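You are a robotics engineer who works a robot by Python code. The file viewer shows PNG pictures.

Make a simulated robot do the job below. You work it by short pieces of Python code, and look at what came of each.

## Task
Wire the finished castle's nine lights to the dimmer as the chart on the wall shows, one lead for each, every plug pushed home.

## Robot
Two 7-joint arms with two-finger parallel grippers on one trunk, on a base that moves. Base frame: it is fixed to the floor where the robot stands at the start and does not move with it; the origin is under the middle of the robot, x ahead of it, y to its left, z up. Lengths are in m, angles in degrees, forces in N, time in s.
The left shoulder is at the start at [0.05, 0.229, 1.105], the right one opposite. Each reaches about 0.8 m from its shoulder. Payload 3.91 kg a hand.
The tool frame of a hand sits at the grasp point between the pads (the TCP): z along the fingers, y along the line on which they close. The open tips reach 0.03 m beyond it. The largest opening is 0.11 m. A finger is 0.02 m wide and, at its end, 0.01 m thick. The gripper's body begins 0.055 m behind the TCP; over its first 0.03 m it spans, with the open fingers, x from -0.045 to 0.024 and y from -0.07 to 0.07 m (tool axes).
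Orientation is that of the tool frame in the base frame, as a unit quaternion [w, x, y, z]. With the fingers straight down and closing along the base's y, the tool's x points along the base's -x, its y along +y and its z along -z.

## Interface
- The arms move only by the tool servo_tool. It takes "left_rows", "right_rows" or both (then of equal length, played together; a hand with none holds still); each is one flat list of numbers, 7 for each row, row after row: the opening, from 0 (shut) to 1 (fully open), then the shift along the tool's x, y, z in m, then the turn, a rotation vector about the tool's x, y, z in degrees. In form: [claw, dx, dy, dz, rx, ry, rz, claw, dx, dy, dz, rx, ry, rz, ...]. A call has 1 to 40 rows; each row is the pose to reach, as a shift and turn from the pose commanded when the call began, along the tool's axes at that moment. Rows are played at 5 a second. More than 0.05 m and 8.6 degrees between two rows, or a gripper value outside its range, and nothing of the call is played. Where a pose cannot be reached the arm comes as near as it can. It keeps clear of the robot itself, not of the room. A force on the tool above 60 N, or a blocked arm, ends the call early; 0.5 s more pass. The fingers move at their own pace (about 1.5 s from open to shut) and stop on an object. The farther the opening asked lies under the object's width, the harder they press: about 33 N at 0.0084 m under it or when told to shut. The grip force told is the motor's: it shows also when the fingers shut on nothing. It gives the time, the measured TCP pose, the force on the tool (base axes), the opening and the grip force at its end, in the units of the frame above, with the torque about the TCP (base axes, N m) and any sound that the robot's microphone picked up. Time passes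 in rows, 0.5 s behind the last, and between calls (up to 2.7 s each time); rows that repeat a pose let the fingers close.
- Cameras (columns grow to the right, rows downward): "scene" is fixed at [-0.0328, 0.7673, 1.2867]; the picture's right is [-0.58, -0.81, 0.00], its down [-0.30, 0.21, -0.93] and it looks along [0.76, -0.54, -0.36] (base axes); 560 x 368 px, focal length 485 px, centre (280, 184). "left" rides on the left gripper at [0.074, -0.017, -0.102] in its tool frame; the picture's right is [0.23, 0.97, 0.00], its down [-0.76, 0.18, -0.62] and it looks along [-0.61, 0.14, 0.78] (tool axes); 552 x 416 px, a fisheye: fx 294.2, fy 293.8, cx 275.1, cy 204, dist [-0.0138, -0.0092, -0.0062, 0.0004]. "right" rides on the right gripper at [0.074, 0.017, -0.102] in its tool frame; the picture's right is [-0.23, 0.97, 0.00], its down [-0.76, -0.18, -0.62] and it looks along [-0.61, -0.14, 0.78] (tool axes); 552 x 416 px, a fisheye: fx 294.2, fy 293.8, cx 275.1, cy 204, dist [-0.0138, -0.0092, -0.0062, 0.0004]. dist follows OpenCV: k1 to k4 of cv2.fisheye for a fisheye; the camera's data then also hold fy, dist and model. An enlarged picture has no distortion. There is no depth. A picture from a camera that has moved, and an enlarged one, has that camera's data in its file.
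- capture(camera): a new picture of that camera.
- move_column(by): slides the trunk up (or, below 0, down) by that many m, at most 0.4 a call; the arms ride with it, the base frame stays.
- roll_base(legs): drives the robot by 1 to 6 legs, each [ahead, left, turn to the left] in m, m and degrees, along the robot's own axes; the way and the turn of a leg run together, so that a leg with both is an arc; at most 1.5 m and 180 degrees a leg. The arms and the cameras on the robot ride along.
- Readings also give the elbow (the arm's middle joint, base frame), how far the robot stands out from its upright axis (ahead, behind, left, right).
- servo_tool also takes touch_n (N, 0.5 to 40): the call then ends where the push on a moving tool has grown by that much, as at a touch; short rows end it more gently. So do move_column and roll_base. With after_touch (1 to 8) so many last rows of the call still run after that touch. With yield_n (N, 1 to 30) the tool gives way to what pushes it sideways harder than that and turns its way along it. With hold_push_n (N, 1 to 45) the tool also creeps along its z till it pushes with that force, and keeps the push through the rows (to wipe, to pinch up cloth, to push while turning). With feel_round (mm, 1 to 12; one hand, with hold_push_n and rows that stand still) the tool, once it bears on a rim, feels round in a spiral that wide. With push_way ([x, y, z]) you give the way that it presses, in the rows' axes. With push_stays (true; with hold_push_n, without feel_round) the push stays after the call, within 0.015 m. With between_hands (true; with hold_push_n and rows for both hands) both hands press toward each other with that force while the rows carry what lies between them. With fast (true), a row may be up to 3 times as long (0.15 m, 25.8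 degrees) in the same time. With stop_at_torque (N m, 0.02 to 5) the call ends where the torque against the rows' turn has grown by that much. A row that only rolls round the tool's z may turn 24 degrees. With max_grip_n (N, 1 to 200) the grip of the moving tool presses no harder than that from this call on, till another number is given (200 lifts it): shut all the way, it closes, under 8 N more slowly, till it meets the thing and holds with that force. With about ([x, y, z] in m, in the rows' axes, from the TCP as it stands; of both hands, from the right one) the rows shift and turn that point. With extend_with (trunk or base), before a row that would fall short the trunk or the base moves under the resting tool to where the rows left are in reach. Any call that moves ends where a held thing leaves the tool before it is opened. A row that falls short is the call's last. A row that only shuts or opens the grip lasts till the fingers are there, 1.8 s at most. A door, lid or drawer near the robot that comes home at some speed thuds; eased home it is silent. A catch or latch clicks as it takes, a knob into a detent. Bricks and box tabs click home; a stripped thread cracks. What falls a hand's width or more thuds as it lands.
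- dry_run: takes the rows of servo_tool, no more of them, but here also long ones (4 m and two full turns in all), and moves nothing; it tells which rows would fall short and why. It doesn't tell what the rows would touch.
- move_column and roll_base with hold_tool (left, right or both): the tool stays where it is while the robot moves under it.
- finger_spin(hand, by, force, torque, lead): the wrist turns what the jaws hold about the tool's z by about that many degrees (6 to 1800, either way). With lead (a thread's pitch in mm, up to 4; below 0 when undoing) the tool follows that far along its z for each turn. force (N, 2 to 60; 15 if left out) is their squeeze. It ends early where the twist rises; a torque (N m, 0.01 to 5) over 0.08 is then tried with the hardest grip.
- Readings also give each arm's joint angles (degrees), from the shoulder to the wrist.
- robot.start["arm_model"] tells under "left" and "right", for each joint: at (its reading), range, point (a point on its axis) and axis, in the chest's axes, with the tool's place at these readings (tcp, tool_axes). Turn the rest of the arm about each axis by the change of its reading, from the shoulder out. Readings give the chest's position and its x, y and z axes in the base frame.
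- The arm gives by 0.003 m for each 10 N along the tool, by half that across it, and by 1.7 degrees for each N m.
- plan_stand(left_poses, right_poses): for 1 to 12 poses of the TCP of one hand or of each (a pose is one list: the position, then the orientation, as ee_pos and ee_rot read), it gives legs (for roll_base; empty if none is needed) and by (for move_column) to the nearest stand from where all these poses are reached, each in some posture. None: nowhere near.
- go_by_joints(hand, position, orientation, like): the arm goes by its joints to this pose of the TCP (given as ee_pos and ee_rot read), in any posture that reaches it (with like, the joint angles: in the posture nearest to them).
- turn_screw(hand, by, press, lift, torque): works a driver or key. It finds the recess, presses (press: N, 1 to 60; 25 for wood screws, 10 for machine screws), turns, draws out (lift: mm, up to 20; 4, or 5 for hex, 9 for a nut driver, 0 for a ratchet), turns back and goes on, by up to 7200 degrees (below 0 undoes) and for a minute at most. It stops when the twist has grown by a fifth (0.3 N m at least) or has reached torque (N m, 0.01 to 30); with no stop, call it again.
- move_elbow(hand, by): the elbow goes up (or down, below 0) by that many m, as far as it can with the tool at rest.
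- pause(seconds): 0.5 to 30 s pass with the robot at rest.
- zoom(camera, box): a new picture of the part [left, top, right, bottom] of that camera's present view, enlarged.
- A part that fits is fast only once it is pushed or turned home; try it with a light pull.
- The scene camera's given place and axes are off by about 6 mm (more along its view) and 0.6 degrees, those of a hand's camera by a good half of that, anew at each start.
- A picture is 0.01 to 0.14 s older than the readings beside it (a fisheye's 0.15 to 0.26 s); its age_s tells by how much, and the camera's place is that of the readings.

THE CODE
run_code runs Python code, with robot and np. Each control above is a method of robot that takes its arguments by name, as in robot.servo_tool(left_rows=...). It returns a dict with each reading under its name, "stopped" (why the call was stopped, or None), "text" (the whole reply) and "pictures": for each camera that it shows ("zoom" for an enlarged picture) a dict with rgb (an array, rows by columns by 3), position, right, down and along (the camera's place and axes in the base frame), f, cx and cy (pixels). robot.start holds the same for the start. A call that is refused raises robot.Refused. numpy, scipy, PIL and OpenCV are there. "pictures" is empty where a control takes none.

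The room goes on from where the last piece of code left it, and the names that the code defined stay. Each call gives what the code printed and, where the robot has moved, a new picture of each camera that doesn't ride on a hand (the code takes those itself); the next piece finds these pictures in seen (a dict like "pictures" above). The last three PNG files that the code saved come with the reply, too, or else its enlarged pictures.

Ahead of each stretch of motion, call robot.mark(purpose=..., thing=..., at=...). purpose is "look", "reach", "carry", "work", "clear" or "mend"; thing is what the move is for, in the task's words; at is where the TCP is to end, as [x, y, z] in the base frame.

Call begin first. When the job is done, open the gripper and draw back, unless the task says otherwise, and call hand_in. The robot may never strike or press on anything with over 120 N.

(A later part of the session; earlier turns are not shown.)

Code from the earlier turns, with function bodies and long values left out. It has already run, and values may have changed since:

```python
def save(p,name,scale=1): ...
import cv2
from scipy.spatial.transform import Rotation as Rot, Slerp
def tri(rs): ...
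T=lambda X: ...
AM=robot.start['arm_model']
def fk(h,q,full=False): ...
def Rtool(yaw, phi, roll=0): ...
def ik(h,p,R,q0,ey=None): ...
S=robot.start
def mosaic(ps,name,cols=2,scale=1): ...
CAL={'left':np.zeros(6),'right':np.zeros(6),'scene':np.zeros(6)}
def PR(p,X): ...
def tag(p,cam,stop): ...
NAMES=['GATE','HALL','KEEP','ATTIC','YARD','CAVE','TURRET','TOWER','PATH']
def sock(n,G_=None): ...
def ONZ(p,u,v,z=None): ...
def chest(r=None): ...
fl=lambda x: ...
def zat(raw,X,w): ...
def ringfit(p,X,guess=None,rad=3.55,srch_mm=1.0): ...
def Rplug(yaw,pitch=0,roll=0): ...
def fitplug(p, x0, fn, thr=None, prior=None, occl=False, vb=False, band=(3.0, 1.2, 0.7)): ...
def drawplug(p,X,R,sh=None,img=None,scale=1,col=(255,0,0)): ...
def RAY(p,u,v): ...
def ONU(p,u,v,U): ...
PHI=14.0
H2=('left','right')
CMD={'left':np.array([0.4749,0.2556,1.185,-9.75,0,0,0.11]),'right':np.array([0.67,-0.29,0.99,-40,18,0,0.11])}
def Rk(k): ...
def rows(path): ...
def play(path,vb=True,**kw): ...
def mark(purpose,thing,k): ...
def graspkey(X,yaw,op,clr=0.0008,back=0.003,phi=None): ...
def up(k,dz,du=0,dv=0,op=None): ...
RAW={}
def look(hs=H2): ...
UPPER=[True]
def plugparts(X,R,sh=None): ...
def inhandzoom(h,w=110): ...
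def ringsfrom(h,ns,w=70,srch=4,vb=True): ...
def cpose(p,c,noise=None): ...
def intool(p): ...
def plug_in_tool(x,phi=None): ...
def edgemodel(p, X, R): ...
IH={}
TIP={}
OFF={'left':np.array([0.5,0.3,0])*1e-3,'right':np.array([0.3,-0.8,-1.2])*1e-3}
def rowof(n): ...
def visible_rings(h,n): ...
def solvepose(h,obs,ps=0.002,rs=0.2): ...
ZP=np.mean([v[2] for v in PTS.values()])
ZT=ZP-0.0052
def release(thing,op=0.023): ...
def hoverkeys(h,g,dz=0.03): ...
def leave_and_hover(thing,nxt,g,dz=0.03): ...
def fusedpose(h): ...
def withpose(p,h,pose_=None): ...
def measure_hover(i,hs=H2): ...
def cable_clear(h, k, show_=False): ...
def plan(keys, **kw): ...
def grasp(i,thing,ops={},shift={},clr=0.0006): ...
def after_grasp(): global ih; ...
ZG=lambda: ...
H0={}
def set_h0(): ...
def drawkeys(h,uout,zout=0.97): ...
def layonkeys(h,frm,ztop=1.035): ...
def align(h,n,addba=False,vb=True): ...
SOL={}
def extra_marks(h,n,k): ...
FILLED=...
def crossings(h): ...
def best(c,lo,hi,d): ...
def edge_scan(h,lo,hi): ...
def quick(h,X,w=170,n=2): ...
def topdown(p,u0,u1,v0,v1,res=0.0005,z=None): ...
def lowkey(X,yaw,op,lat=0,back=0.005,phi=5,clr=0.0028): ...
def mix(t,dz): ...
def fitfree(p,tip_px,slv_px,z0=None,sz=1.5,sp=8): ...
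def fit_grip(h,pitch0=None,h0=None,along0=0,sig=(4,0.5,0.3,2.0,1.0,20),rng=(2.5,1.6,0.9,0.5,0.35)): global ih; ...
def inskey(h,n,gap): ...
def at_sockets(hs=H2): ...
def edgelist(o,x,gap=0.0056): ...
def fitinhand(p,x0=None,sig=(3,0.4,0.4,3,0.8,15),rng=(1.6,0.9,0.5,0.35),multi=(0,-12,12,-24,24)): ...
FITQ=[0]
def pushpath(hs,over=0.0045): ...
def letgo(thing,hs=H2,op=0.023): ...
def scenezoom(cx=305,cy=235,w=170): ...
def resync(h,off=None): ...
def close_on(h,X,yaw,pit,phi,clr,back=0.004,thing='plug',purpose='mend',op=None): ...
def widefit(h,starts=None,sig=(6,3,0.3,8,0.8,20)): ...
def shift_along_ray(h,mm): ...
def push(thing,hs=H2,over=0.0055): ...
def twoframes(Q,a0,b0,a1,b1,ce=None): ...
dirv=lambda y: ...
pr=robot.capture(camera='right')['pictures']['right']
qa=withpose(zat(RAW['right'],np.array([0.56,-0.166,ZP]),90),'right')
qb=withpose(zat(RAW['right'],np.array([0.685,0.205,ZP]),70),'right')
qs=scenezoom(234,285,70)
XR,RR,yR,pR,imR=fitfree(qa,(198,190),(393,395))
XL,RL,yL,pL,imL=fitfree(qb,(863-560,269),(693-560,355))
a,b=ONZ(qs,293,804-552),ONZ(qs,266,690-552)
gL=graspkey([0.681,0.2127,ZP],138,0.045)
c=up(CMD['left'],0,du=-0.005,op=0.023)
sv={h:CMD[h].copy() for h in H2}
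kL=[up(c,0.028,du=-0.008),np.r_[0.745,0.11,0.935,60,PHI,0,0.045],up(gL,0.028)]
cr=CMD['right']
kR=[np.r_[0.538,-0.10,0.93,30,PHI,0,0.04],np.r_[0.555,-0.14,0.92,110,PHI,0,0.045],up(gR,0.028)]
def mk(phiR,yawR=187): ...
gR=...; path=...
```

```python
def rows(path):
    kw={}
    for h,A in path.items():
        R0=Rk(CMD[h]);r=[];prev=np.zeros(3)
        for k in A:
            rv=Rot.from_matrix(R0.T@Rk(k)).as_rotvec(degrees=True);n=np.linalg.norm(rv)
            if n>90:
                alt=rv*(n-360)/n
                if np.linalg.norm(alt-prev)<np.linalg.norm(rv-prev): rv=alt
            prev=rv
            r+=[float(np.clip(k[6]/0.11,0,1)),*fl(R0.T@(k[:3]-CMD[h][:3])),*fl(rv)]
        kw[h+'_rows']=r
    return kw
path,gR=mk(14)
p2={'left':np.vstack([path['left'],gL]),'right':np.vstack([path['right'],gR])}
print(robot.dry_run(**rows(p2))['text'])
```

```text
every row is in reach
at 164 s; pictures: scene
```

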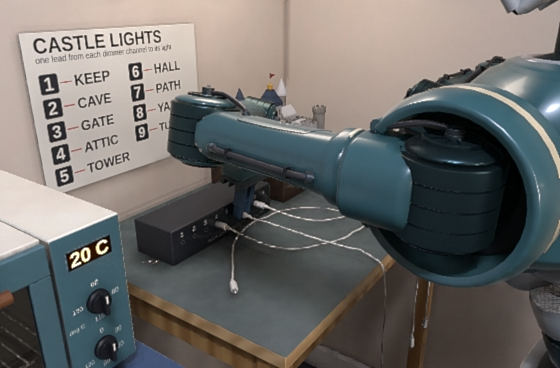

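```python
mark('clear','lead in channel 6',c)
play({'left':path['left'][:2]},vb=False)
print(S['left_opening'],T(S['left_ft_force']))
mark('reach','loose lead on the table',gR)
play({h:path[h][2:] for h in H2})
look()
Qh={}
for h,X in (('left',[0.689,0.205,ZP]),('right',XR+[0.012,0,0])):
    withpose(RAW[h],h);OFF[h]=fusedpose(h)[0]-CMD[h][:3];Qh[h]=withpose(zat(RAW[h],np.array(X),130),h)
mosaic([RAW['left'],RAW['right'],Qh['left'],Qh['right']],'a.png')
```

```text
0.0224 [-1.7509  1.9143 -0.1   ]
l [0.6966 0.1986 0.8814] d [ 0.8 -0.7  0.9] [-0.1  0.1 -0.1] op 0.0449 gr 0.0 F [ 0.3  0.2 -0.5] elb [0.626 0.442 1.135] q [94, 36, -106, 100, -82, 89, 30]
r [ 0.567  -0.1656  0.8793] d [ 1.  -0.1 -1.2] [-359.8    0.1    0. ] op 0.0451 gr 0.0 F [-0.4 -0.4 -0.2] elb [ 0.426 -0.39   1.089] q [82, 52, -92, 116, 93, -95, -132]
t 171.0 stopped None chest z 1.1192 ["left joints allow a turn about the tool's z of: [200.0, -140.0]", "right joints allow a turn about the tool's z of: [300.0, -40.0]"]
l53 cam-cmd [-0.9 -1.   0.5] [-0.03  0.04 -0.07] read-cam in tool [ 1.  -1.4 -0.6]
r53 cam-cmd [ 1.9 -0.7 -0.7] [-359.85    0.04    0.16] read-cam in tool [-0.7 -0.7  0.7]
at 171 s; pictures: scene, a.png
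```

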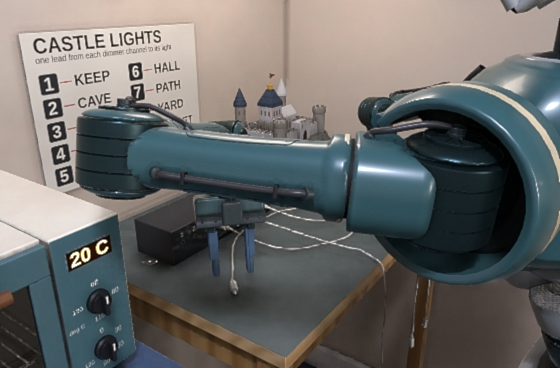

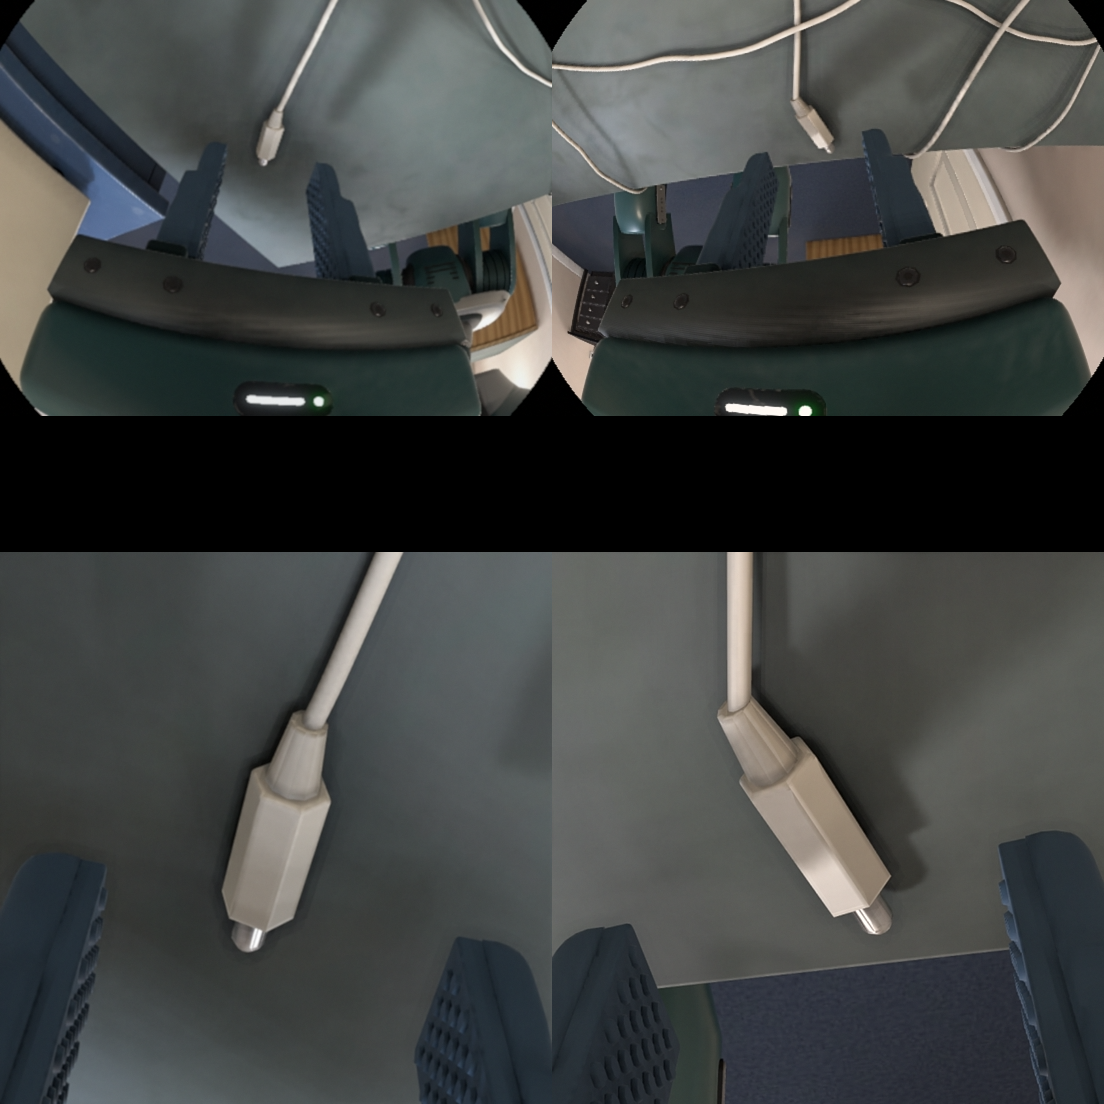

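```python
XL,RL,yL,pL,imL=fitfree(Qh['left'],(247,943-552),(313,720-552))
XR,RR,yR,pR,imR=fitfree(Qh['right'],(879-552,925-552),(736-552,706-552))
mosaic([imL,imR],'a.png')
print(OFF,CMD)
```

```text
shoulder [0.6807 0.2136 0.8257] yaw 137.2 pitch -1.6 roll 13 dz 0.6 err 0.2
shoulder [ 0.5484 -0.1705  0.8246] yaw -158.4 pitch 1.1 roll 8 dz -1.0 err 0.22
{'left': array([-0.0001, -0.0009, -0.0003]), 'right': array([ 0.0015, -0.0004, -0.0014])} {'left': array([  0.6958,   0.1993,   0.8805, 138.    ,  14.    ,   0.    ,   0.045 ]), 'right': array([  0.566 ,  -0.1655,   0.8805, 187.    ,  14.    ,   0.    ,   0.045 ])}
at 171 s; pictures: a.png
```

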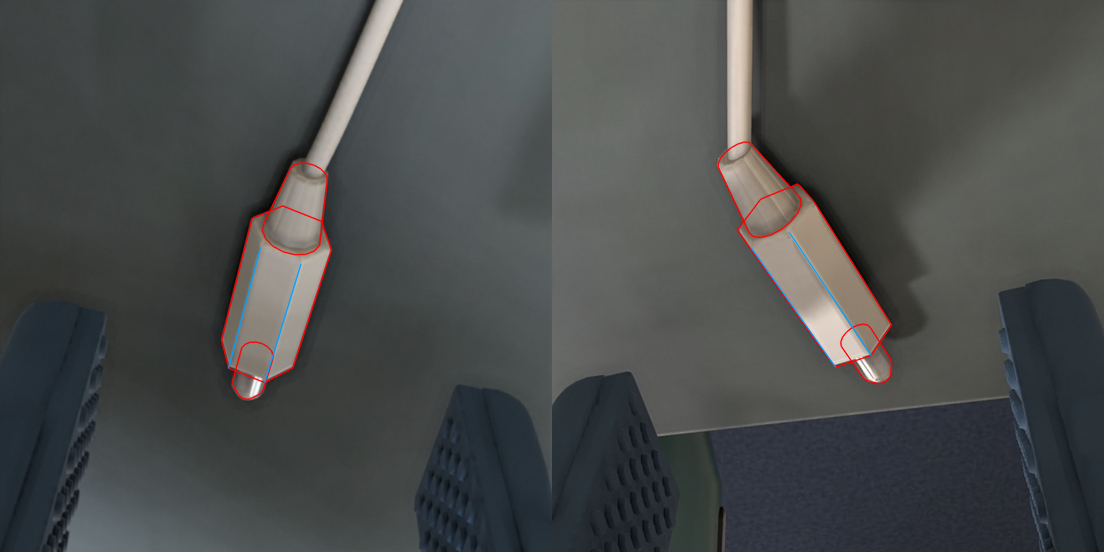

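```python
g={'left':graspkey(XL,yL,0.045,clr=0.0006,back=0.004),'right':graspkey(XR,199,0.045,clr=0.0006,back=0.004)}
for h in H2: g[h][:3]-=OFF[h]
mark('reach','loose lead on the table',g['right'])
path=plan({h:[g[h]] for h in H2},v=0.015,acc=2)
for h in H2:
    k=path[h][-1].copy();k[6]=0;path[h]=np.vstack([path[h],path[h][-1],k])
play(path);after_grasp();set_h0()
```

```text
l [0.6955 0.2001 0.8531] d [-0.7 -0.2  0.4] [ 0.3 -0.  -0. ] op 0.0106 gr 33.1 F [-0.6  0.2  0.2] elb [0.625 0.438 1.118] q [92, 35, -107, 99, -84, 86, 29]
r [ 0.5674 -0.1626  0.8512] d [ 0.6  0.7 -2.5] [-359.8   -0.    -0.1] op 0.0107 gr 33.2 F [-0.1  0.1  0.2] elb [ 0.434 -0.388  1.083] q [81, 50, -95, 115, 88, -93, -143]
t 173.2 stopped None chest z 1.1193 ["left joints allow a turn about the tool's z of: [200.0, -140.0]", "right joints allow a turn about the tool's z of: [310.0, -30.0]"]
l54 cam-cmd [-0.3 -0.9  1.1] [ 0.19  0.01 -0.02] read-cam in tool [-0.6 -0.3  0.8]
r54 cam-cmd [ 0.3  0.1 -3.3] [-359.99   -0.07   -0.19] read-cam in tool [ 0.3 -0.4 -0.9]
left inhand [  1.3  -0.1  -0.   -0.2   0.6 -46. ] tcp z 0.8524
right inhand [  0.9  -0.1  -0.1  -0.8  -0.2 -39.8] tcp z 0.8504
left h0 -0.02 [ 1.3 -0.1 -0.  -0.2  0.6 13.6]
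right h0 1.17 [ 0.1  1.   0.1 -0.5 -0.2 23.8]
at 173 s; pictures: scene, a.png
```

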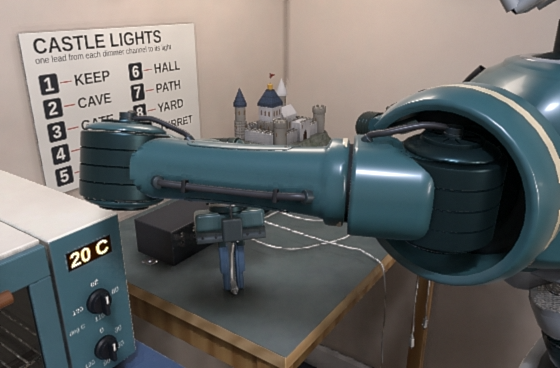

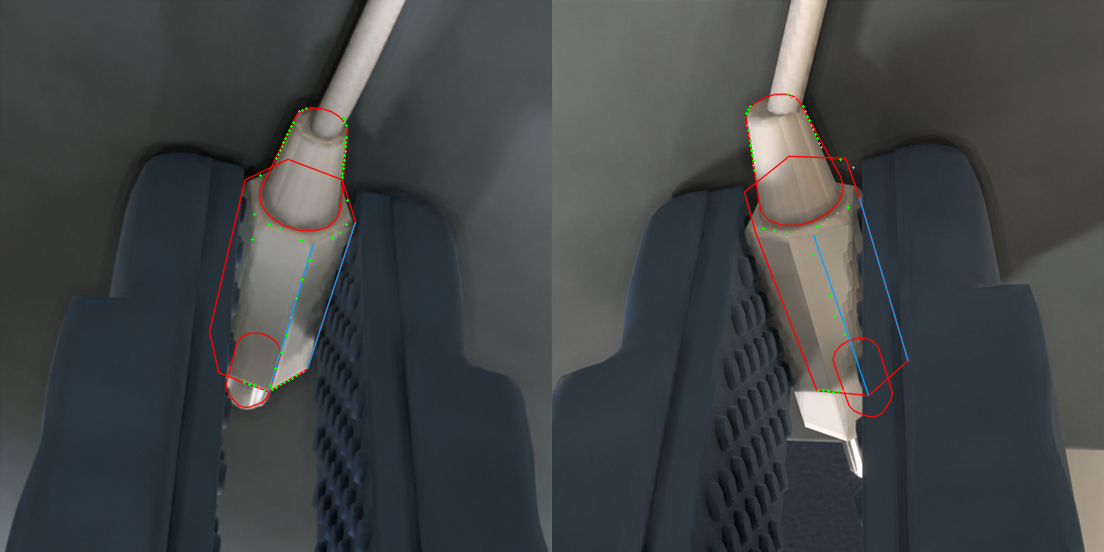

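```python
look();ih={h:inhandzoom(h) for h in H2}
IH['left'],TIP['left'],iL=fitinhand(ih['left'],[1.3,H0['left'],0,0,0,14],sig=(3,0.3,0.3,1.5,0.6,15));print(IH['left'],FITQ)
iR=widefit('right',starts=[(a,b,c) for a in (1,4) for b in (1,3) for c in (5,12,20)])
mosaic([iL,iR,ih['left'],ih['right']],'a.png')
```

```text
l55 cam-cmd [-0.3 -0.9  1.1] [ 0.18  0.01 -0.02] read-cam in tool [-0.6 -0.3  0.8]
r55 cam-cmd [ 0.3  0.1 -3.3] [-359.99   -0.08   -0.19] read-cam in tool [ 0.3 -0.4 -0.9]
[  1.29    -0.075   -0.0213  -0.1218   0.486  -45.7994] [np.float64(0.8520009868257181)]
0.86 [ 1.4  3.6 -0.2 16.6  0.4 41.5] [-24.4  -0.1  23.7]
0.86 [  1.4   3.6  -0.2  16.7   0.5 -18.1] [-24.4  -0.1  23.7]
0.86 [ 1.5  3.5 -0.3 16.8  0.4 41.5] [-24.5  -0.1  23.8]
0.86 [  1.3   3.7  -0.2  16.4   0.4 -18.3] [-24.4  -0.1  23.7]
at 176 s; pictures: a.png
```

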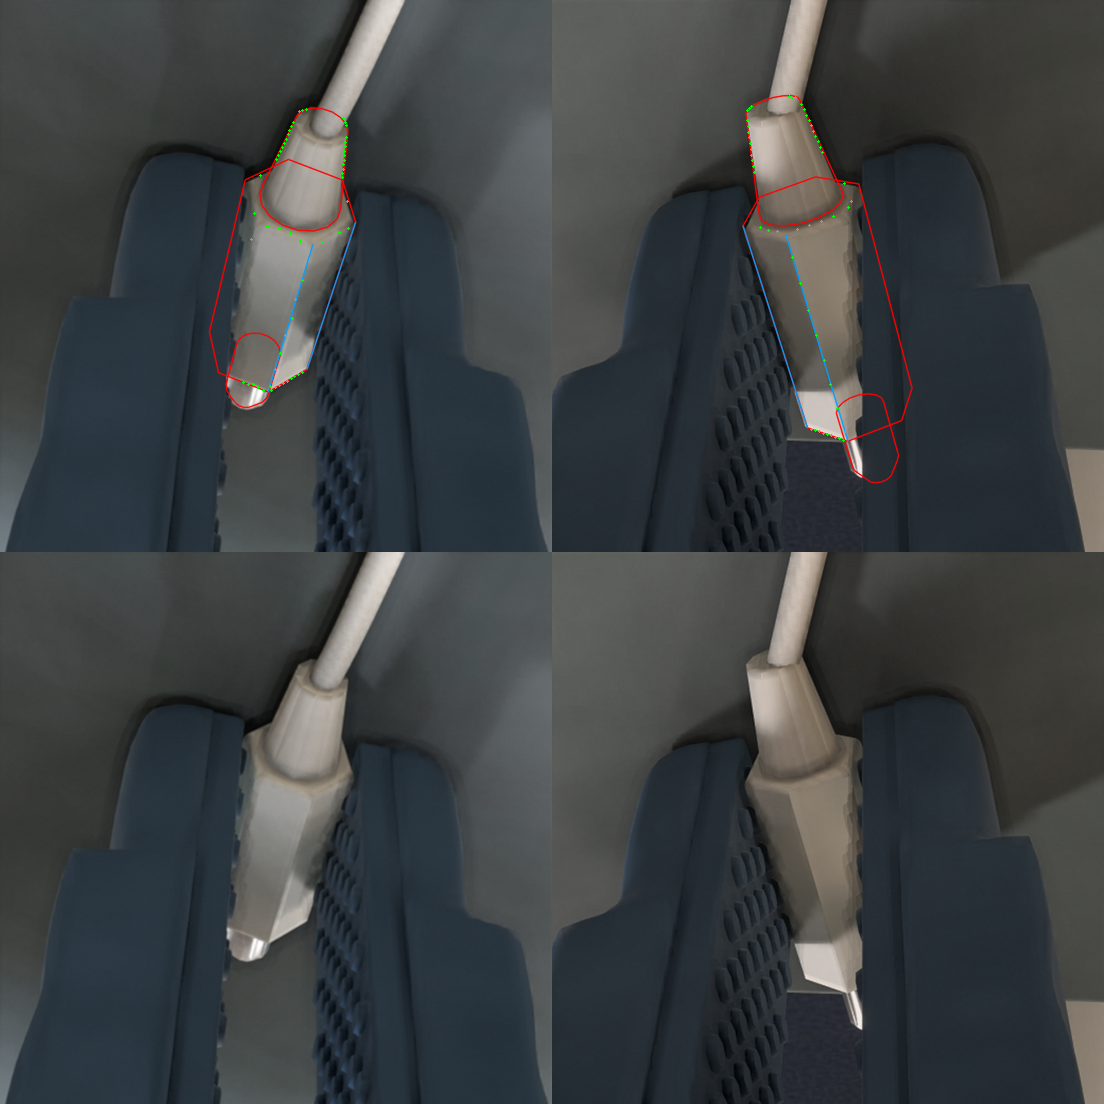

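```python
q=withpose(dict(ih['right']),'right')
a,b=ONZ(q,237,113,ZT+0.002),ONZ(q,256,2,ZT+0.002);print(a,b,np.degrees(np.arctan2(*(a-b)[1::-1])))
withpose(RAW['right'],'right')
img=topdown(RAW['right'],0.52,0.70,-0.25,-0.08,res=0.0003,z=ZT+0.002)
mosaic([img,RAW['right']],'a.png')
```

```text
[ 0.5786 -0.1601  0.8222] [ 0.5902 -0.1609  0.8222] 175.85298208951681
at 176 s; pictures: a.png
```

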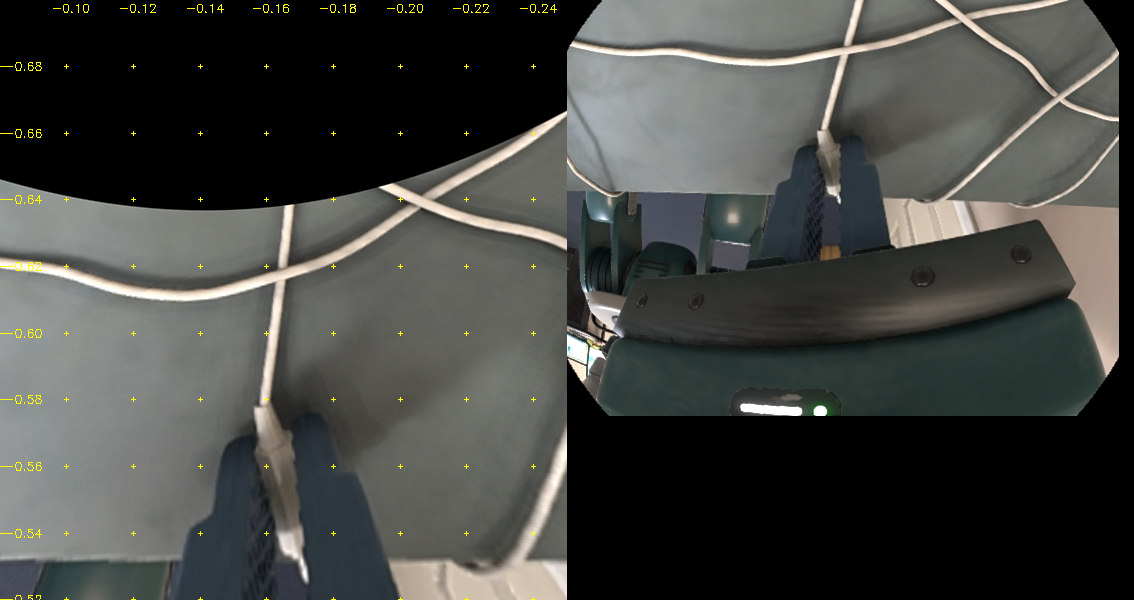

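```python
h='right';c=CMD[h].copy()
k=c.copy();k[:2]+=[-0.0005,0.0042];k[2]+=0.0009;k[3]=174
A=plan({h:[k]},w=8,acc=1)[h]
A=np.vstack([A,up(k,0,op=0.022),up(k,0,op=0.022),up(k,0,op=0)])
mark('mend','loose lead on the table',k)
play({h:A})
look((h,));ih[h]=inhandzoom(h)
z=0.6*fusedpose(h)[0][2]+0.4*(CMD[h][2]+OFF[h][2]);H0[h]=(ZG()-z)*1e3
IH[h],TIP[h],iR=fitinhand(ih[h],[1.3,H0[h],0,0,0,0],sig=(3,0.3,0.3,3,0.6,15),rng=(2.5,1.6,0.9,0.5,0.35));print(IH[h],FITQ,H0)
mosaic([iR,RAW[h]],'a.png')
```

```text
l [0.6955 0.2001 0.8531] d [-0.7 -0.2  0.4] [ 0.3 -0.  -0. ] op 0.0106 gr 33.4 F [-0.4 -0.3 -0.8] elb [0.625 0.438 1.118] q [92, 35, -107, 99, -84, 86, 29]
r [ 0.5668 -0.1595  0.8545] d [ 0.6 -0.4 -0.1] [-0.  -0.  -0.1] op 0.0107 gr 32.5 F [-0.1 -0.8  1.9] elb [ 0.421 -0.394  1.08 ] q [79, 52, -92, 115, 91, -90, -121]
t 178.2 stopped None chest z 1.1193 ["right joints allow a turn about the tool's z of: [290.0, -50.0]"]
r56 cam-cmd [ 0.7 -1.6 -0.4] [ 0.11  0.01 -0.15] read-cam in tool [-0.3 -1.1 -0.2]
[ 1.5634 -1.249  -0.1074  2.7372  0.1013 27.7992] [np.float64(0.8566566722502738)] {'left': np.float64(-0.02109340385048064), 'right': np.float64(-1.325000713970459)}
at 178 s; pictures: scene, a.png
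```

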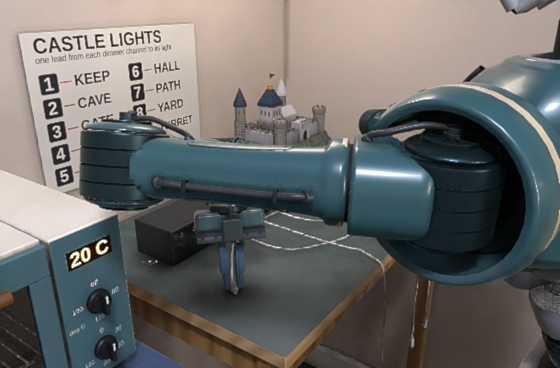

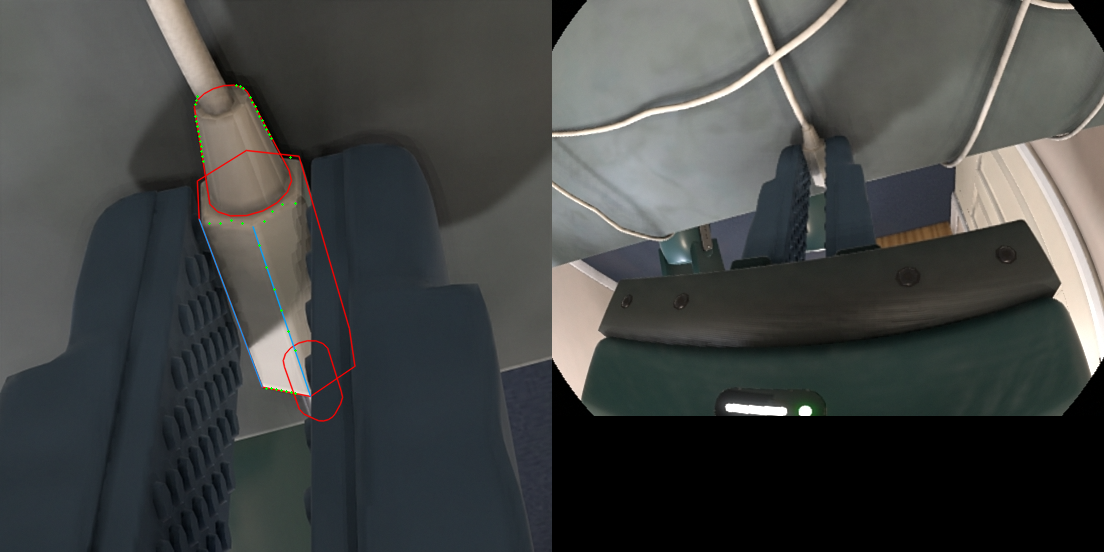

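```python
H0['right']=-0.9
IH['right'],TIP['right'],_=fitinhand(ih['right'],[1.3,-0.9,0,2,0,28],sig=(3,0.3,0.3,2,0.6,15));print(IH['right'])
TG={'left':3,'right':'GATE'}
pre={h:inskey(h,TG[h],0.007) for h in H2};print(pre)
kL=[np.r_[0.698,0.193,0.885,122,PHI,0,0],np.r_[0.705,0.17,0.915,75,PHI,0,0],np.r_[0.73,0.14,0.92,25,PHI,0,0],np.r_[pre['left'][:3]+[-0.022,0,0.014],3,PHI,0,0],pre['left']]
kR=[np.r_[0.545,-0.16,0.895,155,PHI,0,0],np.r_[0.57,-0.17,0.985,95,PHI,0,0],np.r_[0.69,-0.175,0.985,32,PHI,0,0],np.r_[pre['right'][:3]+[-0.022,0,0.02],3,pre['right'][4],0,0],pre['right']]
path=plan({'left':kL,'right':kR},w=8.0);print(len(path['left']))
t=robot.dry_run(**rows(path))['text'];print(t)
if 'every row' in t:
    mark('carry','lead from channel 3 to GATE',pre['right']);play(path,touch_n=None) if False else play(path)
    at_sockets()
```

```text
[  1.2366  -0.8728  -0.0175   2.3739   0.1167 -31.7625]
{'left': array([ 0.7885,  0.1232,  0.886 ,  0.    , 14.1218,  0.    ,  0.    ]), 'right': array([ 0.7895, -0.1749,  0.8885,  0.    , 11.6261,  0.    ,  0.    ])}
25
every row is in reach
l [0.7881 0.1232 0.8864] d [-0.4  0.   0.4] [-0.2  0.2 -0.2] op 0.0106 gr 33.5 F [ 0.2 -0.1  0.2] elb [0.638 0.397 1.136] q [95, 27, -106, 92, -100, 73, -103]
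r [ 0.791  -0.1743  0.8885] d [1.5 0.6 0. ] [-0.1  0.2  0.3] op 0.0107 gr 33.6 F [ 0.2 -0.4  0.7] elb [ 0.499 -0.331  1.104] q [87, 35, -94, 80, 82, -75, 37]
t 186.7 stopped None chest z 1.1172 ["left joints allow a turn about the tool's z of: [70.0, -280.0]", "right joints allow a turn about the tool's z of: [130.0, -210.0]"]
l57 cam-cmd [-0.1  0.2  0.6] [-0.21  0.26  0.12] read-cam in tool [ 0.4 -0.2  0. ]
r57 cam-cmd [ 0.9  0.3 -1.1] [0.05 0.19 0.24] read-cam in tool [-0.8  0.3 -1. ]
left 3 marks 3 maxres 1.5 tip-socket mm [-7.38 -0.31 -0.64] axis yaw/pitch [0.3 0.4] inhand [  1.3  -0.1  -0.    0.1   0.4 -45.6] OFF [-0.4 -0.6 -0.5] vs readings [-0.2 -0.7  0. ]
right GATE marks 1 maxres 0.0 tip-socket mm [-6.36  0.85 -0.09] axis yaw/pitch [0.1 0.1] inhand [ 1.2 -0.9 -0.   2.4  0.1 28.7] OFF [ 0.4  0.4 -1.5] vs readings [-0.8 -0.1 -0.5]
at 188 s; pictures: scene, a.png
```

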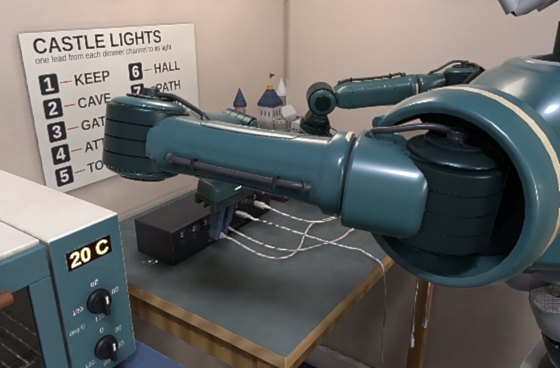

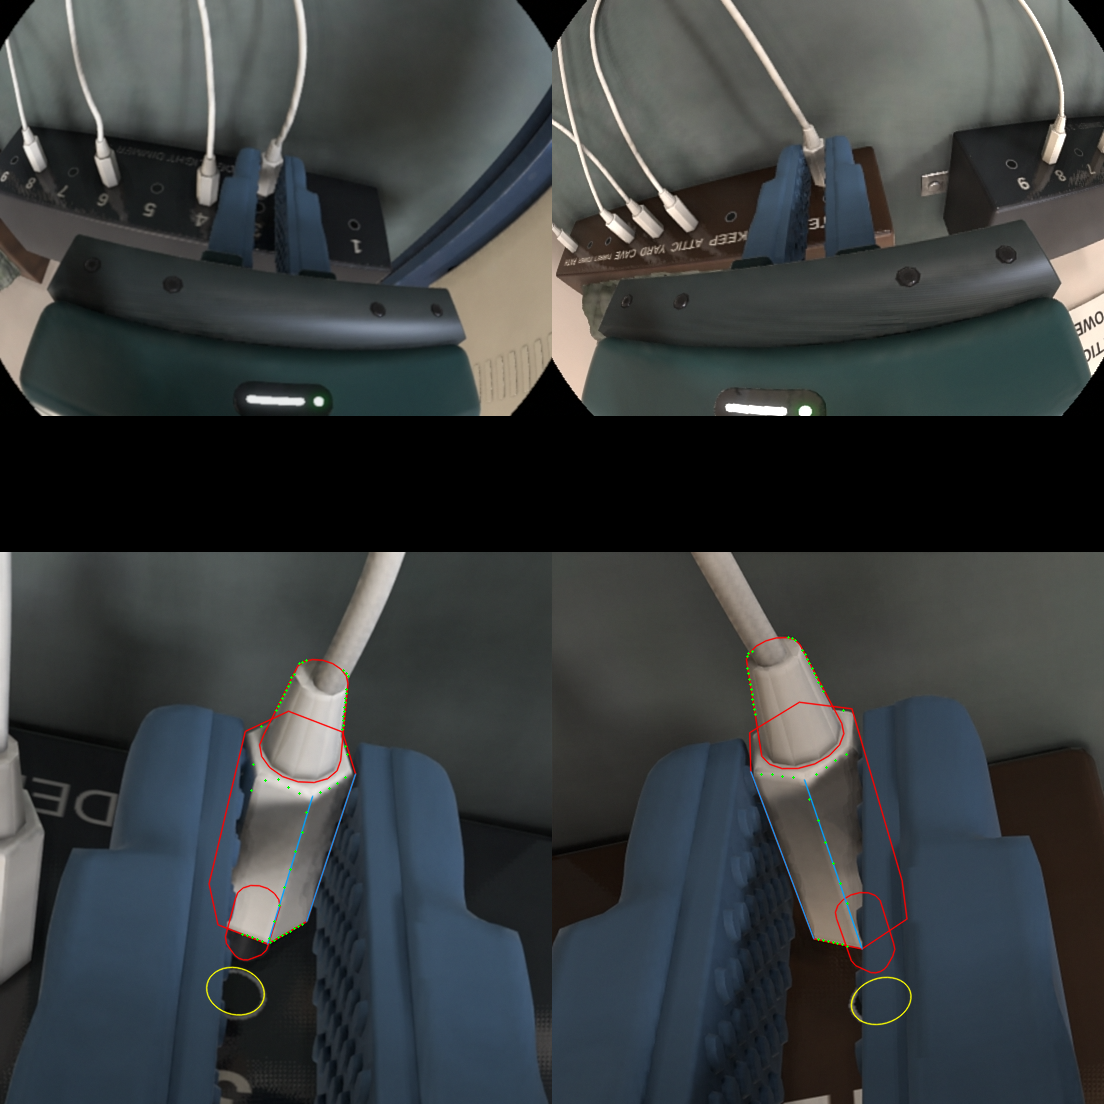

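```python
ALLS=list(range(1,10))+NAMES
def seatfit(h,m,pose_=None):
    X0=sock(m);C=X0+[-0.02,0,0]
    p=zat(RAW[h],C,100);q=dict(p)
    if pose_ is not None: withpose(q,h,pose_)
    o,Rc=cpose(q,CAL[h]);d=C-o;d/=np.linalg.norm(d);e1=np.cross(d,[1,0,0]);e1/=np.linalg.norm(e1);e2=np.cross(d,e1)
    def fn(x): return X0+(e1*x[0]+e2*x[1])*1e-3,Rplug(0,0,np.radians(x[2])),None
    best_=None;UPPER[0]=False
    for r0 in (0,20,40):
        x,e=fitplug(q,[0,0,r0],fn,band=(3,1.2,0.6))
        if best_ is None or e<best_[1]: best_=(x,e)
    x,e=best_;X,R,_=fn(x);img=drawplug(q,X,R);UPPER[0]=True
    return (p,C,PR(q,C+X-X0)[0],1.5),x,e,img
def resid(h,o,sol):
    q=withpose(dict(o[0]),h,sol);oo,_=q['pose'];return ((o[2]-PR(q,o[1])[0])*np.linalg.norm(o[1]-oo)/q['f']*1e3).round(2)
ims=[]
for h,ms,rs in (('left',(4,6,8),(1,5,7,9)),('right',('ATTIC','YARD','CAVE',8),('KEEP','TURRET','TOWER',9))):
    for m in ms:
        o,x,e,img=seatfit(h,m,SOL[h]);ims.append(img);print(h,m,x.round(2),round(e,2),resid(h,o,SOL[h]))
    for m in rs:
        p=zat(RAW[h],sock(m),70);c_,r_,s_,c0=ringfit(p,sock(m),srch_mm=3);print(h,'ring',m,round(r_,2),round(s_),resid(h,(p,sock(m),c_),SOL[h]))
mosaic([cv2.resize(i,(380,380)) for i in ims],'a.png',cols=4)
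```

```text
left 4 [ 0.18 -0.34  0.52] 0.2 [-0.21  0.34]
left 6 [ 0.63 -0.27 83.93] 0.31 [-0.73  0.51]
left 8 [ 0.24 -0.02 61.5 ] 0.23 [-0.44  0.17]
left ring 1 3.59 110 [-0.07  0.26]
left ring 5 3.58 80 [-0.13  0.06]
left ring 7 3.58 51 [-0.17 -0.05]
left ring 9 3.58 76 [-0.22 -0.26]
right ATTIC [ 0.22 -0.15 50.01] 0.22 [-0.07  0.3 ]
right YARD [ 0.26 -0.18 64.37] 0.26 [-0.08  0.39]
right CAVE [ 0.99  0.1  17.81] 0.38 [-1.33  0.96]
right 8 [ 0.11 -0.07 -3.16] 0.24 [-0.28  0.07]
right ring KEEP 3.59 84 [0.01 0.01]
right ring TURRET 3.58 71 [-0.71  0.11]
right ring TOWER 3.58 64 [-0.92  0.14]
right ring 9 3.59 110 [ 0.11 -0.31]
at 204 s; pictures: a.png
```

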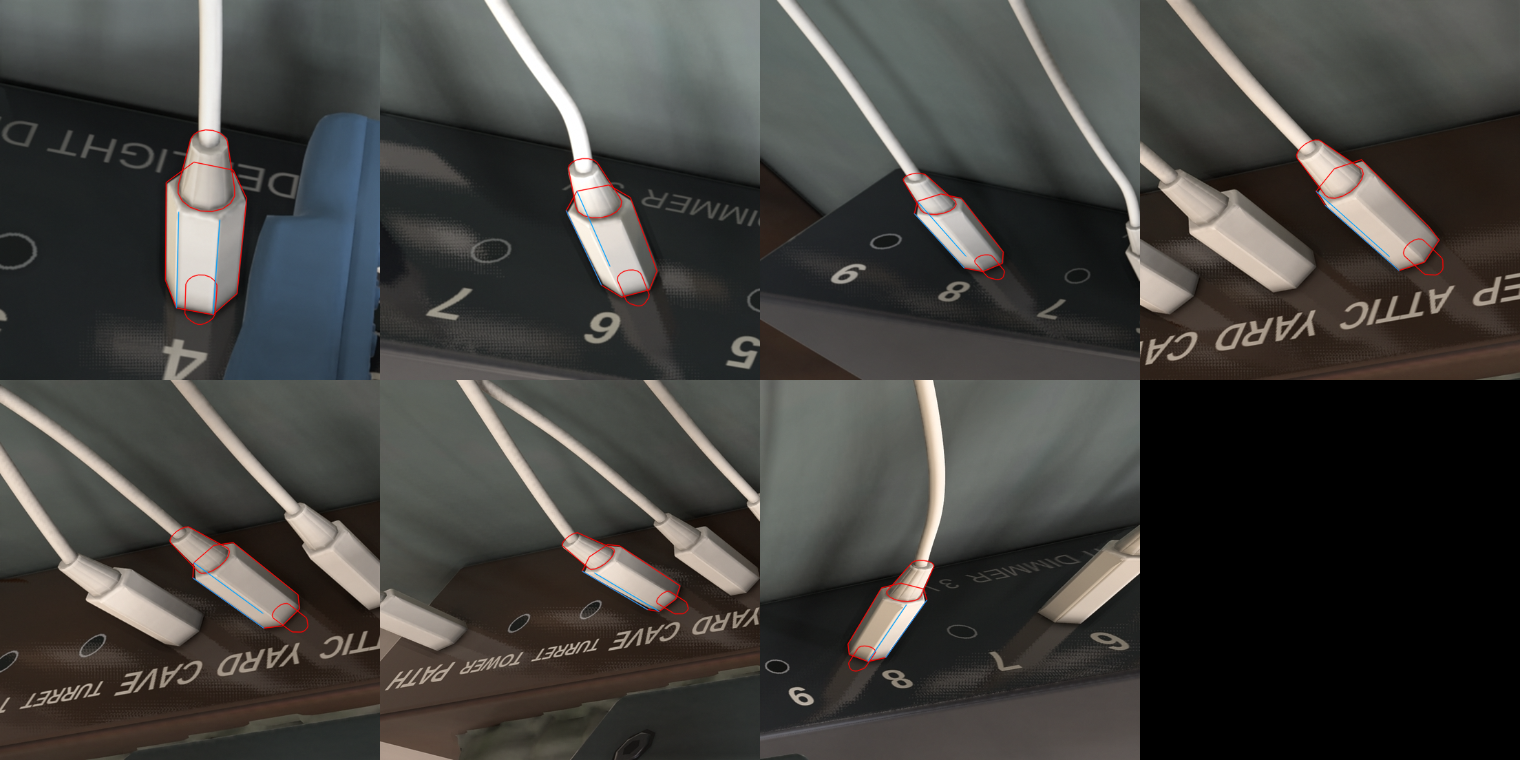

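```python
def visible_rings(h,n):
    v0=sock(n)[1];s=1 if h=='left' else -1;out=[]
    for m in ALLS:
        dv=(sock(m)[1]-v0)*s
        if m in FILLED or -0.01<dv<0.045 or abs(dv)>0.17: continue
        out.append(m)
    return out
def extra_marks(h,n,k):
    if k>=3: return []
    v0=sock(n)[1];s=1 if h=='left' else -1;c=[]
    for m in FILLED:
        dv=(sock(m)[1]-v0)*s
        if -0.01<dv<0.045 or abs(dv)>0.13 or m==n: continue
        c.append((abs(dv),m))
    out=[]
    for _,m in sorted(c,key=lambda a:a[0])[:4-k]:
        o,x,e,img=seatfit(h,m,fusedpose(h))
        if e<0.33: out.append(o[:3]+(4.0,))
        else: print('seated',m,'skipped',round(e,2))
    return out
at_sockets()
push('lead from channel 3 to GATE')
```

```text
l58 cam-cmd [-0.3  0.3  0.2] [ 0.1   0.16 -0.04] read-cam in tool [ 0.1 -0.3 -0.2]
r58 cam-cmd [ 0.9  0.3 -0.8] [0.08 0.19 0.24] read-cam in tool [-0.7  0.3 -0.7]
left 3 marks 3 maxres 0.1 tip-socket mm [-7.38 -0.29 -0.89] axis yaw/pitch [0.1 0.2] inhand [ 1.2 -0.1 -0.  -0.   0.1 13.8] OFF [-0.4 -0.4 -0.7] vs readings [-0.  -0.6 -0. ]
right GATE marks 4 maxres 0.4 tip-socket mm [-6.14  0.81 -0.07] axis yaw/pitch [-0.1  0.3] inhand [ 1.3 -0.9  0.   2.5 -0.  28.8] OFF [ 0.6  0.3 -1.5] vs readings [-0.6 -0.1 -0.7]
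l [0.8048 0.1238 0.8864] d [-5.6  0.4 -0.5] [ 0.1 -0.5  0.1] op 0.0106 gr 32.6 F [-10.2   2.3  -1.1] elb [0.641 0.39  1.133] q [95, 26, -105, 87, -98, 73, -107]
r [ 0.8049 -0.174   0.8883] d [-5.2  1.7 -0.2] [ 0.2 -0.7  0.3] op 0.0107 gr 33.3 F [-11.9   0.9   1.4] elb [ 0.508 -0.315  1.101] q [87, 31, -93, 73, 83, -76, 33]
t 212.0 stopped None chest z 1.1163 ["left joints allow a turn about the tool's z of: [60.0, -280.0]", "right joints allow a turn about the tool's z of: [140.0, -200.0]", 'heard: snap, snap']
l59 cam-cmd [-4.5 -0.   1. ] [ 0.   -0.51  0.17] read-cam in tool [1.4 0.4 1.1]
r59 cam-cmd [-3.6  0.  -1.7] [ 0.15 -0.84  0.21] read-cam in tool [ 1.3  1.7 -1.7]
left 3 marks 3 maxres 0.1 tip-socket mm [ 9.29  0.02 -0.07] axis yaw/pitch [ 0.1 -0.5] inhand [ 1.2 -0.1 -0.  -0.3  0.1 14.4] OFF [-5.3 -0.5 -0.4] vs readings [-0.3 -0.6  0.4]
left depth mm 9.2
right GATE marks 4 maxres 0.2 tip-socket mm [9.03 0.18 0.11] axis yaw/pitch [ 0.1 -0.7] inhand [ 1.2 -0.9  0.1  2.2 -0.  29.1] OFF [-4.5  0.5 -0.9] vs readings [-0.2 -0.4  0.4]
right depth mm 9.2
home
at 216 s; pictures: scene, a.png
```

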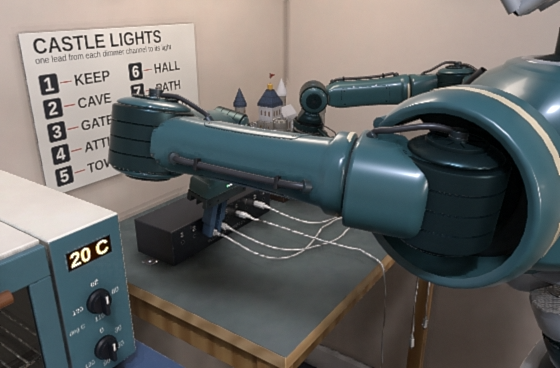

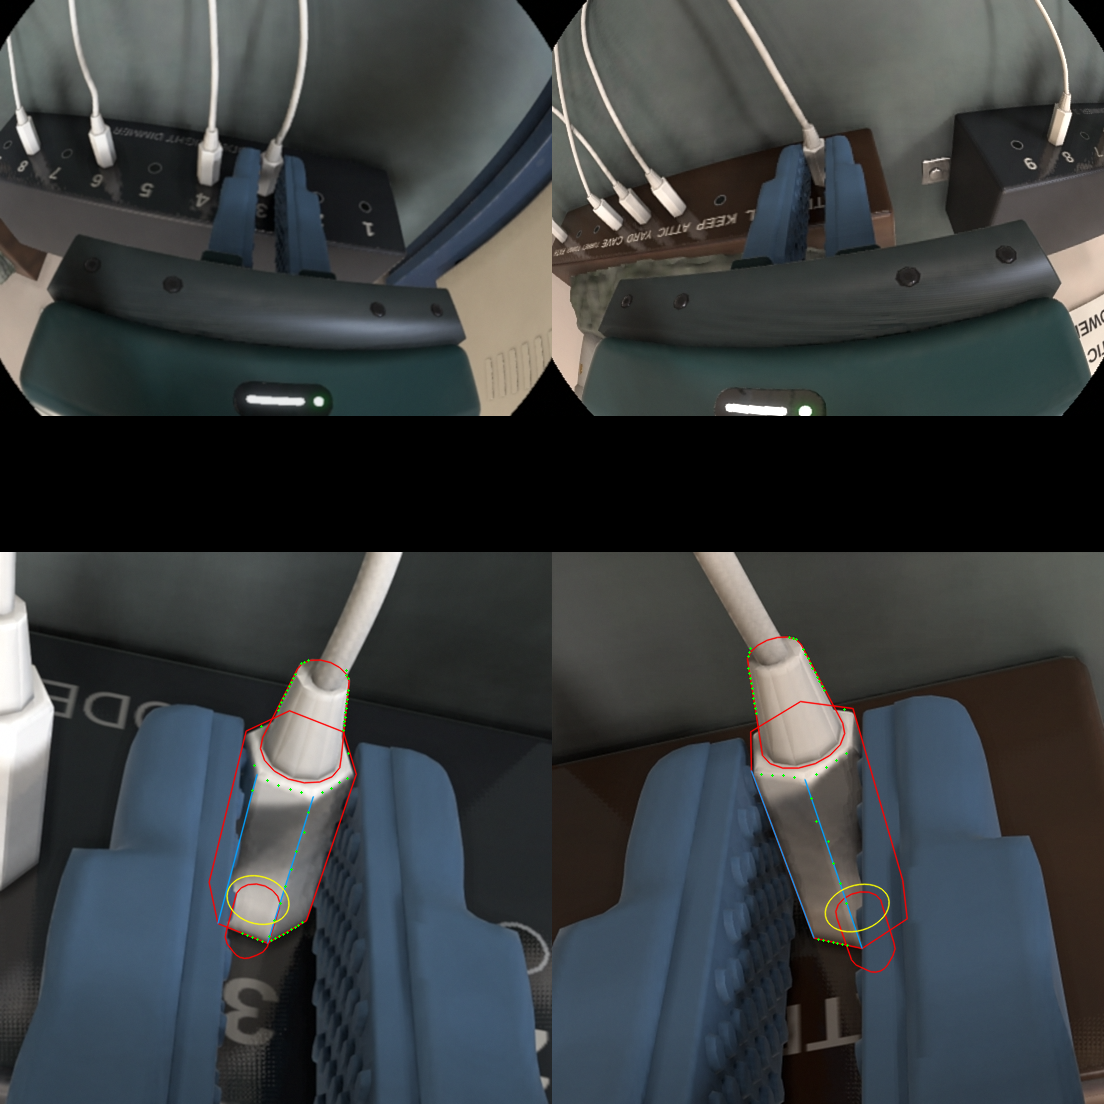

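```python
z1=scenezoom(415,325,120)
pr=tag(pr,'right','old')
big=cv2.resize(pr['rgb'][:120,80:340],None,fx=4,fy=4,interpolation=cv2.INTER_CUBIC)
save(z1,'a.png',2);save({'rgb':big},'b.png')
```

```text
at 219 s; pictures: a.png, b.png
```

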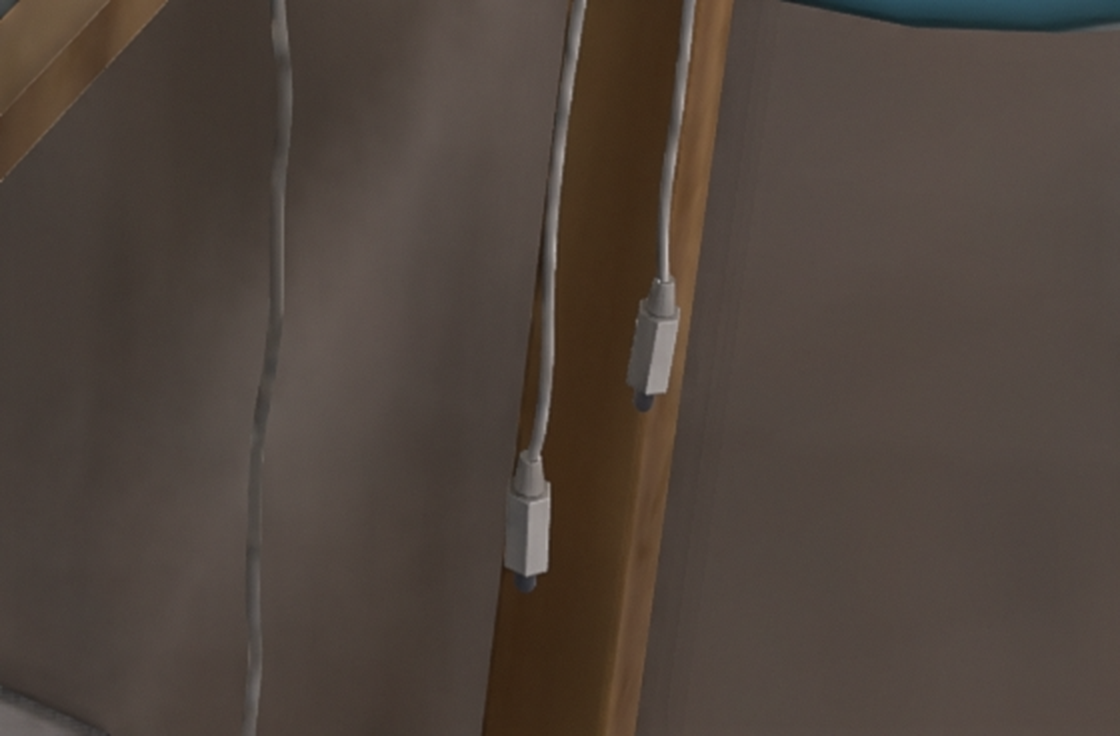

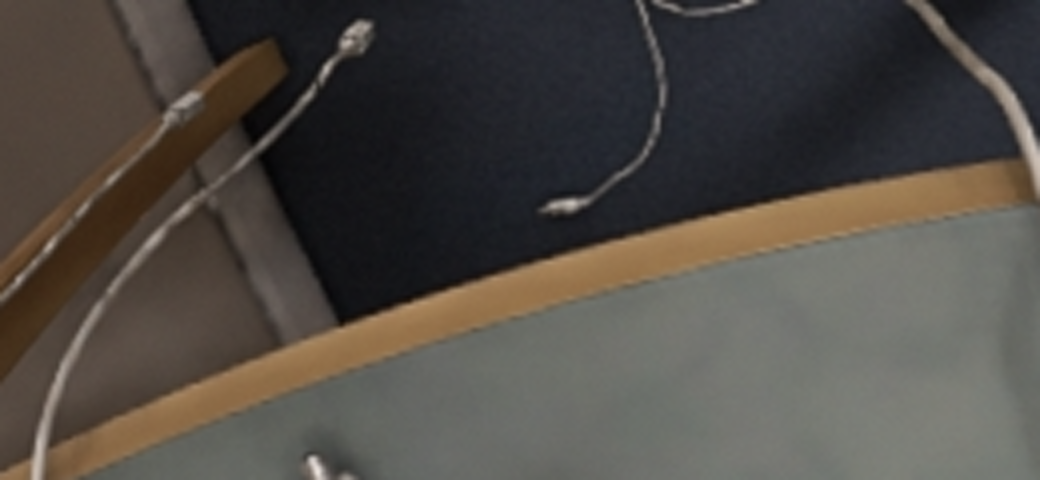

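```python
XA,e=tri([RAY(z1,528/2,528/2),RAY(pr,80+358/4,37/4)]);print('A',XA,e)
XC,e=tri([RAY(z1,654/2,350/2),RAY(pr,80+185/4,106/4)]);print('C',XC,e)
print('floor plug',ONZ(pr,80+562/4,207/4,0.005))
print('D cable',ONU(z1,252/2,730/2,0.515),ONU(z1,280/2,10/2,0.515))
def ikT(h,k,q0,ch=None,ey=None):
    c,Rc=ch or chest();p=Rc.T@(np.array(k[:3])-c);R=Rc.T@Rk(k)
    q,e,el=ik(h,p,R,np.array(q0,float),ey);t,Rt,pts=fk(h,q,True)
    return q,e,np.degrees(Rot.from_matrix(Rt.T@R).magnitude()),c+Rc@pts[3],c+Rc@pts[5]
def follow(h,A,q0=None,ch=None,vb=True,every=3):
    q=np.array(S[h+'_joint angles'] if q0 is None else q0,float)
    for i,k in enumerate(A):
        q,e,a,el,wr=ikT(h,k,q,ch)
        if vb and (i%every==0 or i==len(A)-1): print(i,k[:5].round(3),q.round().astype(int),round(e*1e3,1),round(a,1),'elb',el.round(2),'wr',wr.round(2))
    return q
def airkey(Xmid,dirn,op,stand=0,depth=0.006,tilt=0):
    # plug hanging pin down; the pads' middle takes the body's middle, 'depth' in from the finger ends
    yaw=dirn+180 if dirn<25 else dirn-180;phi=-76+tilt;R=Rtool(yaw,phi);f=np.radians(PHI)
    a=np.array([-np.cos(f),0,np.sin(f)]);u=np.array([-np.sin(f),0,-np.cos(f)])
    c=np.array([0,0,0.03])+u*depth+a*0.0025
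    return np.r_[np.array(Xmid)-R@(c+u*(-stand)),yaw,phi,0,op]
g=airkey(XA,-25,0.05);print(g)
c=CMD['right']
kR=[up(c,0.028,du=-0.013),np.r_[0.68,-0.18,0.95,40,10,0,0.05],np.r_[0.50,-0.19,0.90,100,-15,0,0.05],np.r_[0.43,-0.20,0.72,140,-55,0,0.05],airkey(XA,-25,0.05,stand=0.06)]
path=plan({'right':kR},w=8.2);follow('right',path['right'])
```

```text
A [ 0.5083 -0.223   0.5089] [0.0, 0.0]
C [ 0.5042 -0.3055  0.5143] [0.2, 0.2]
floor plug [ 0.7958 -0.274   0.005 ]
D cable [ 0.515  -0.0537  0.5639] [ 0.515  -0.029   0.7652]
[  0.4874  -0.2133   0.5187 155.     -76.       0.       0.05  ]
0 [ 0.806 -0.176  0.901  0.    11.626] [ 88  32 -93  74  83 -76  33] 0.0 0.0 elb [ 0.5  -0.32  1.11] wr [ 0.77 -0.18  1.09]
3 [ 0.74  -0.177  0.942 16.571 11.109] [ 92  43 -91  93  87 -80  23] 0.0 0.0 elb [ 0.46 -0.36  1.13] wr [ 0.71 -0.19  1.13]
6 [ 0.677 -0.18   0.95  40.97   9.923] [ 93  52 -90 106  92 -82   2] 0.0 0.0 elb [ 0.42 -0.39  1.13] wr [ 0.65 -0.2   1.14]
9 [ 0.602 -0.184  0.94  64.531  3.793] [ 93  59 -91 119  93 -87 -15] 0.0 0.0 elb [ 0.39 -0.41  1.13] wr [ 0.6  -0.19  1.13]
12 [ 0.534 -0.187  0.919 86.477 -6.897] [ 93  62 -95 133  86 -93 -25] 0.0 0.0 elb [ 0.37 -0.42  1.12] wr [ 0.54 -0.16  1.11]
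15 [  0.485  -0.192   0.885 107.03  -20.053] [ 127   41 -145  142   79  -70  -24] 12.4 3.3 elb [ 0.43 -0.35  1.25] wr [ 0.49 -0.13  1.06]
18 [  0.449  -0.197   0.817 124.662 -36.928] [  93   28 -145  142   45  -97   -6] 27.8 5.8 elb [ 0.51 -0.31  1.12] wr [ 0.41 -0.08  0.94]
21 [  0.43   -0.2     0.717 140.374 -55.467] [  41   49 -127  129  -24 -113  -41] 0.0 0.0 elb [ 0.35 -0.37  0.95] wr [ 0.31 -0.1   0.82]
24 [  0.431  -0.195   0.598 151.063 -69.432] [  29   34 -131   92  -35 -108  -30] 0.0 0.0 elb [ 0.35 -0.31  0.88] wr [ 0.28 -0.11  0.66]
27 [  0.433  -0.188   0.519 155.    -76.   ] [  18   21 -130   58  -36 -100  -20] 0.0 0.0 elb [ 0.32 -0.24  0.83] wr [ 0.27 -0.11  0.56]
at 219 s; pictures: none, as the robot has not moved
```

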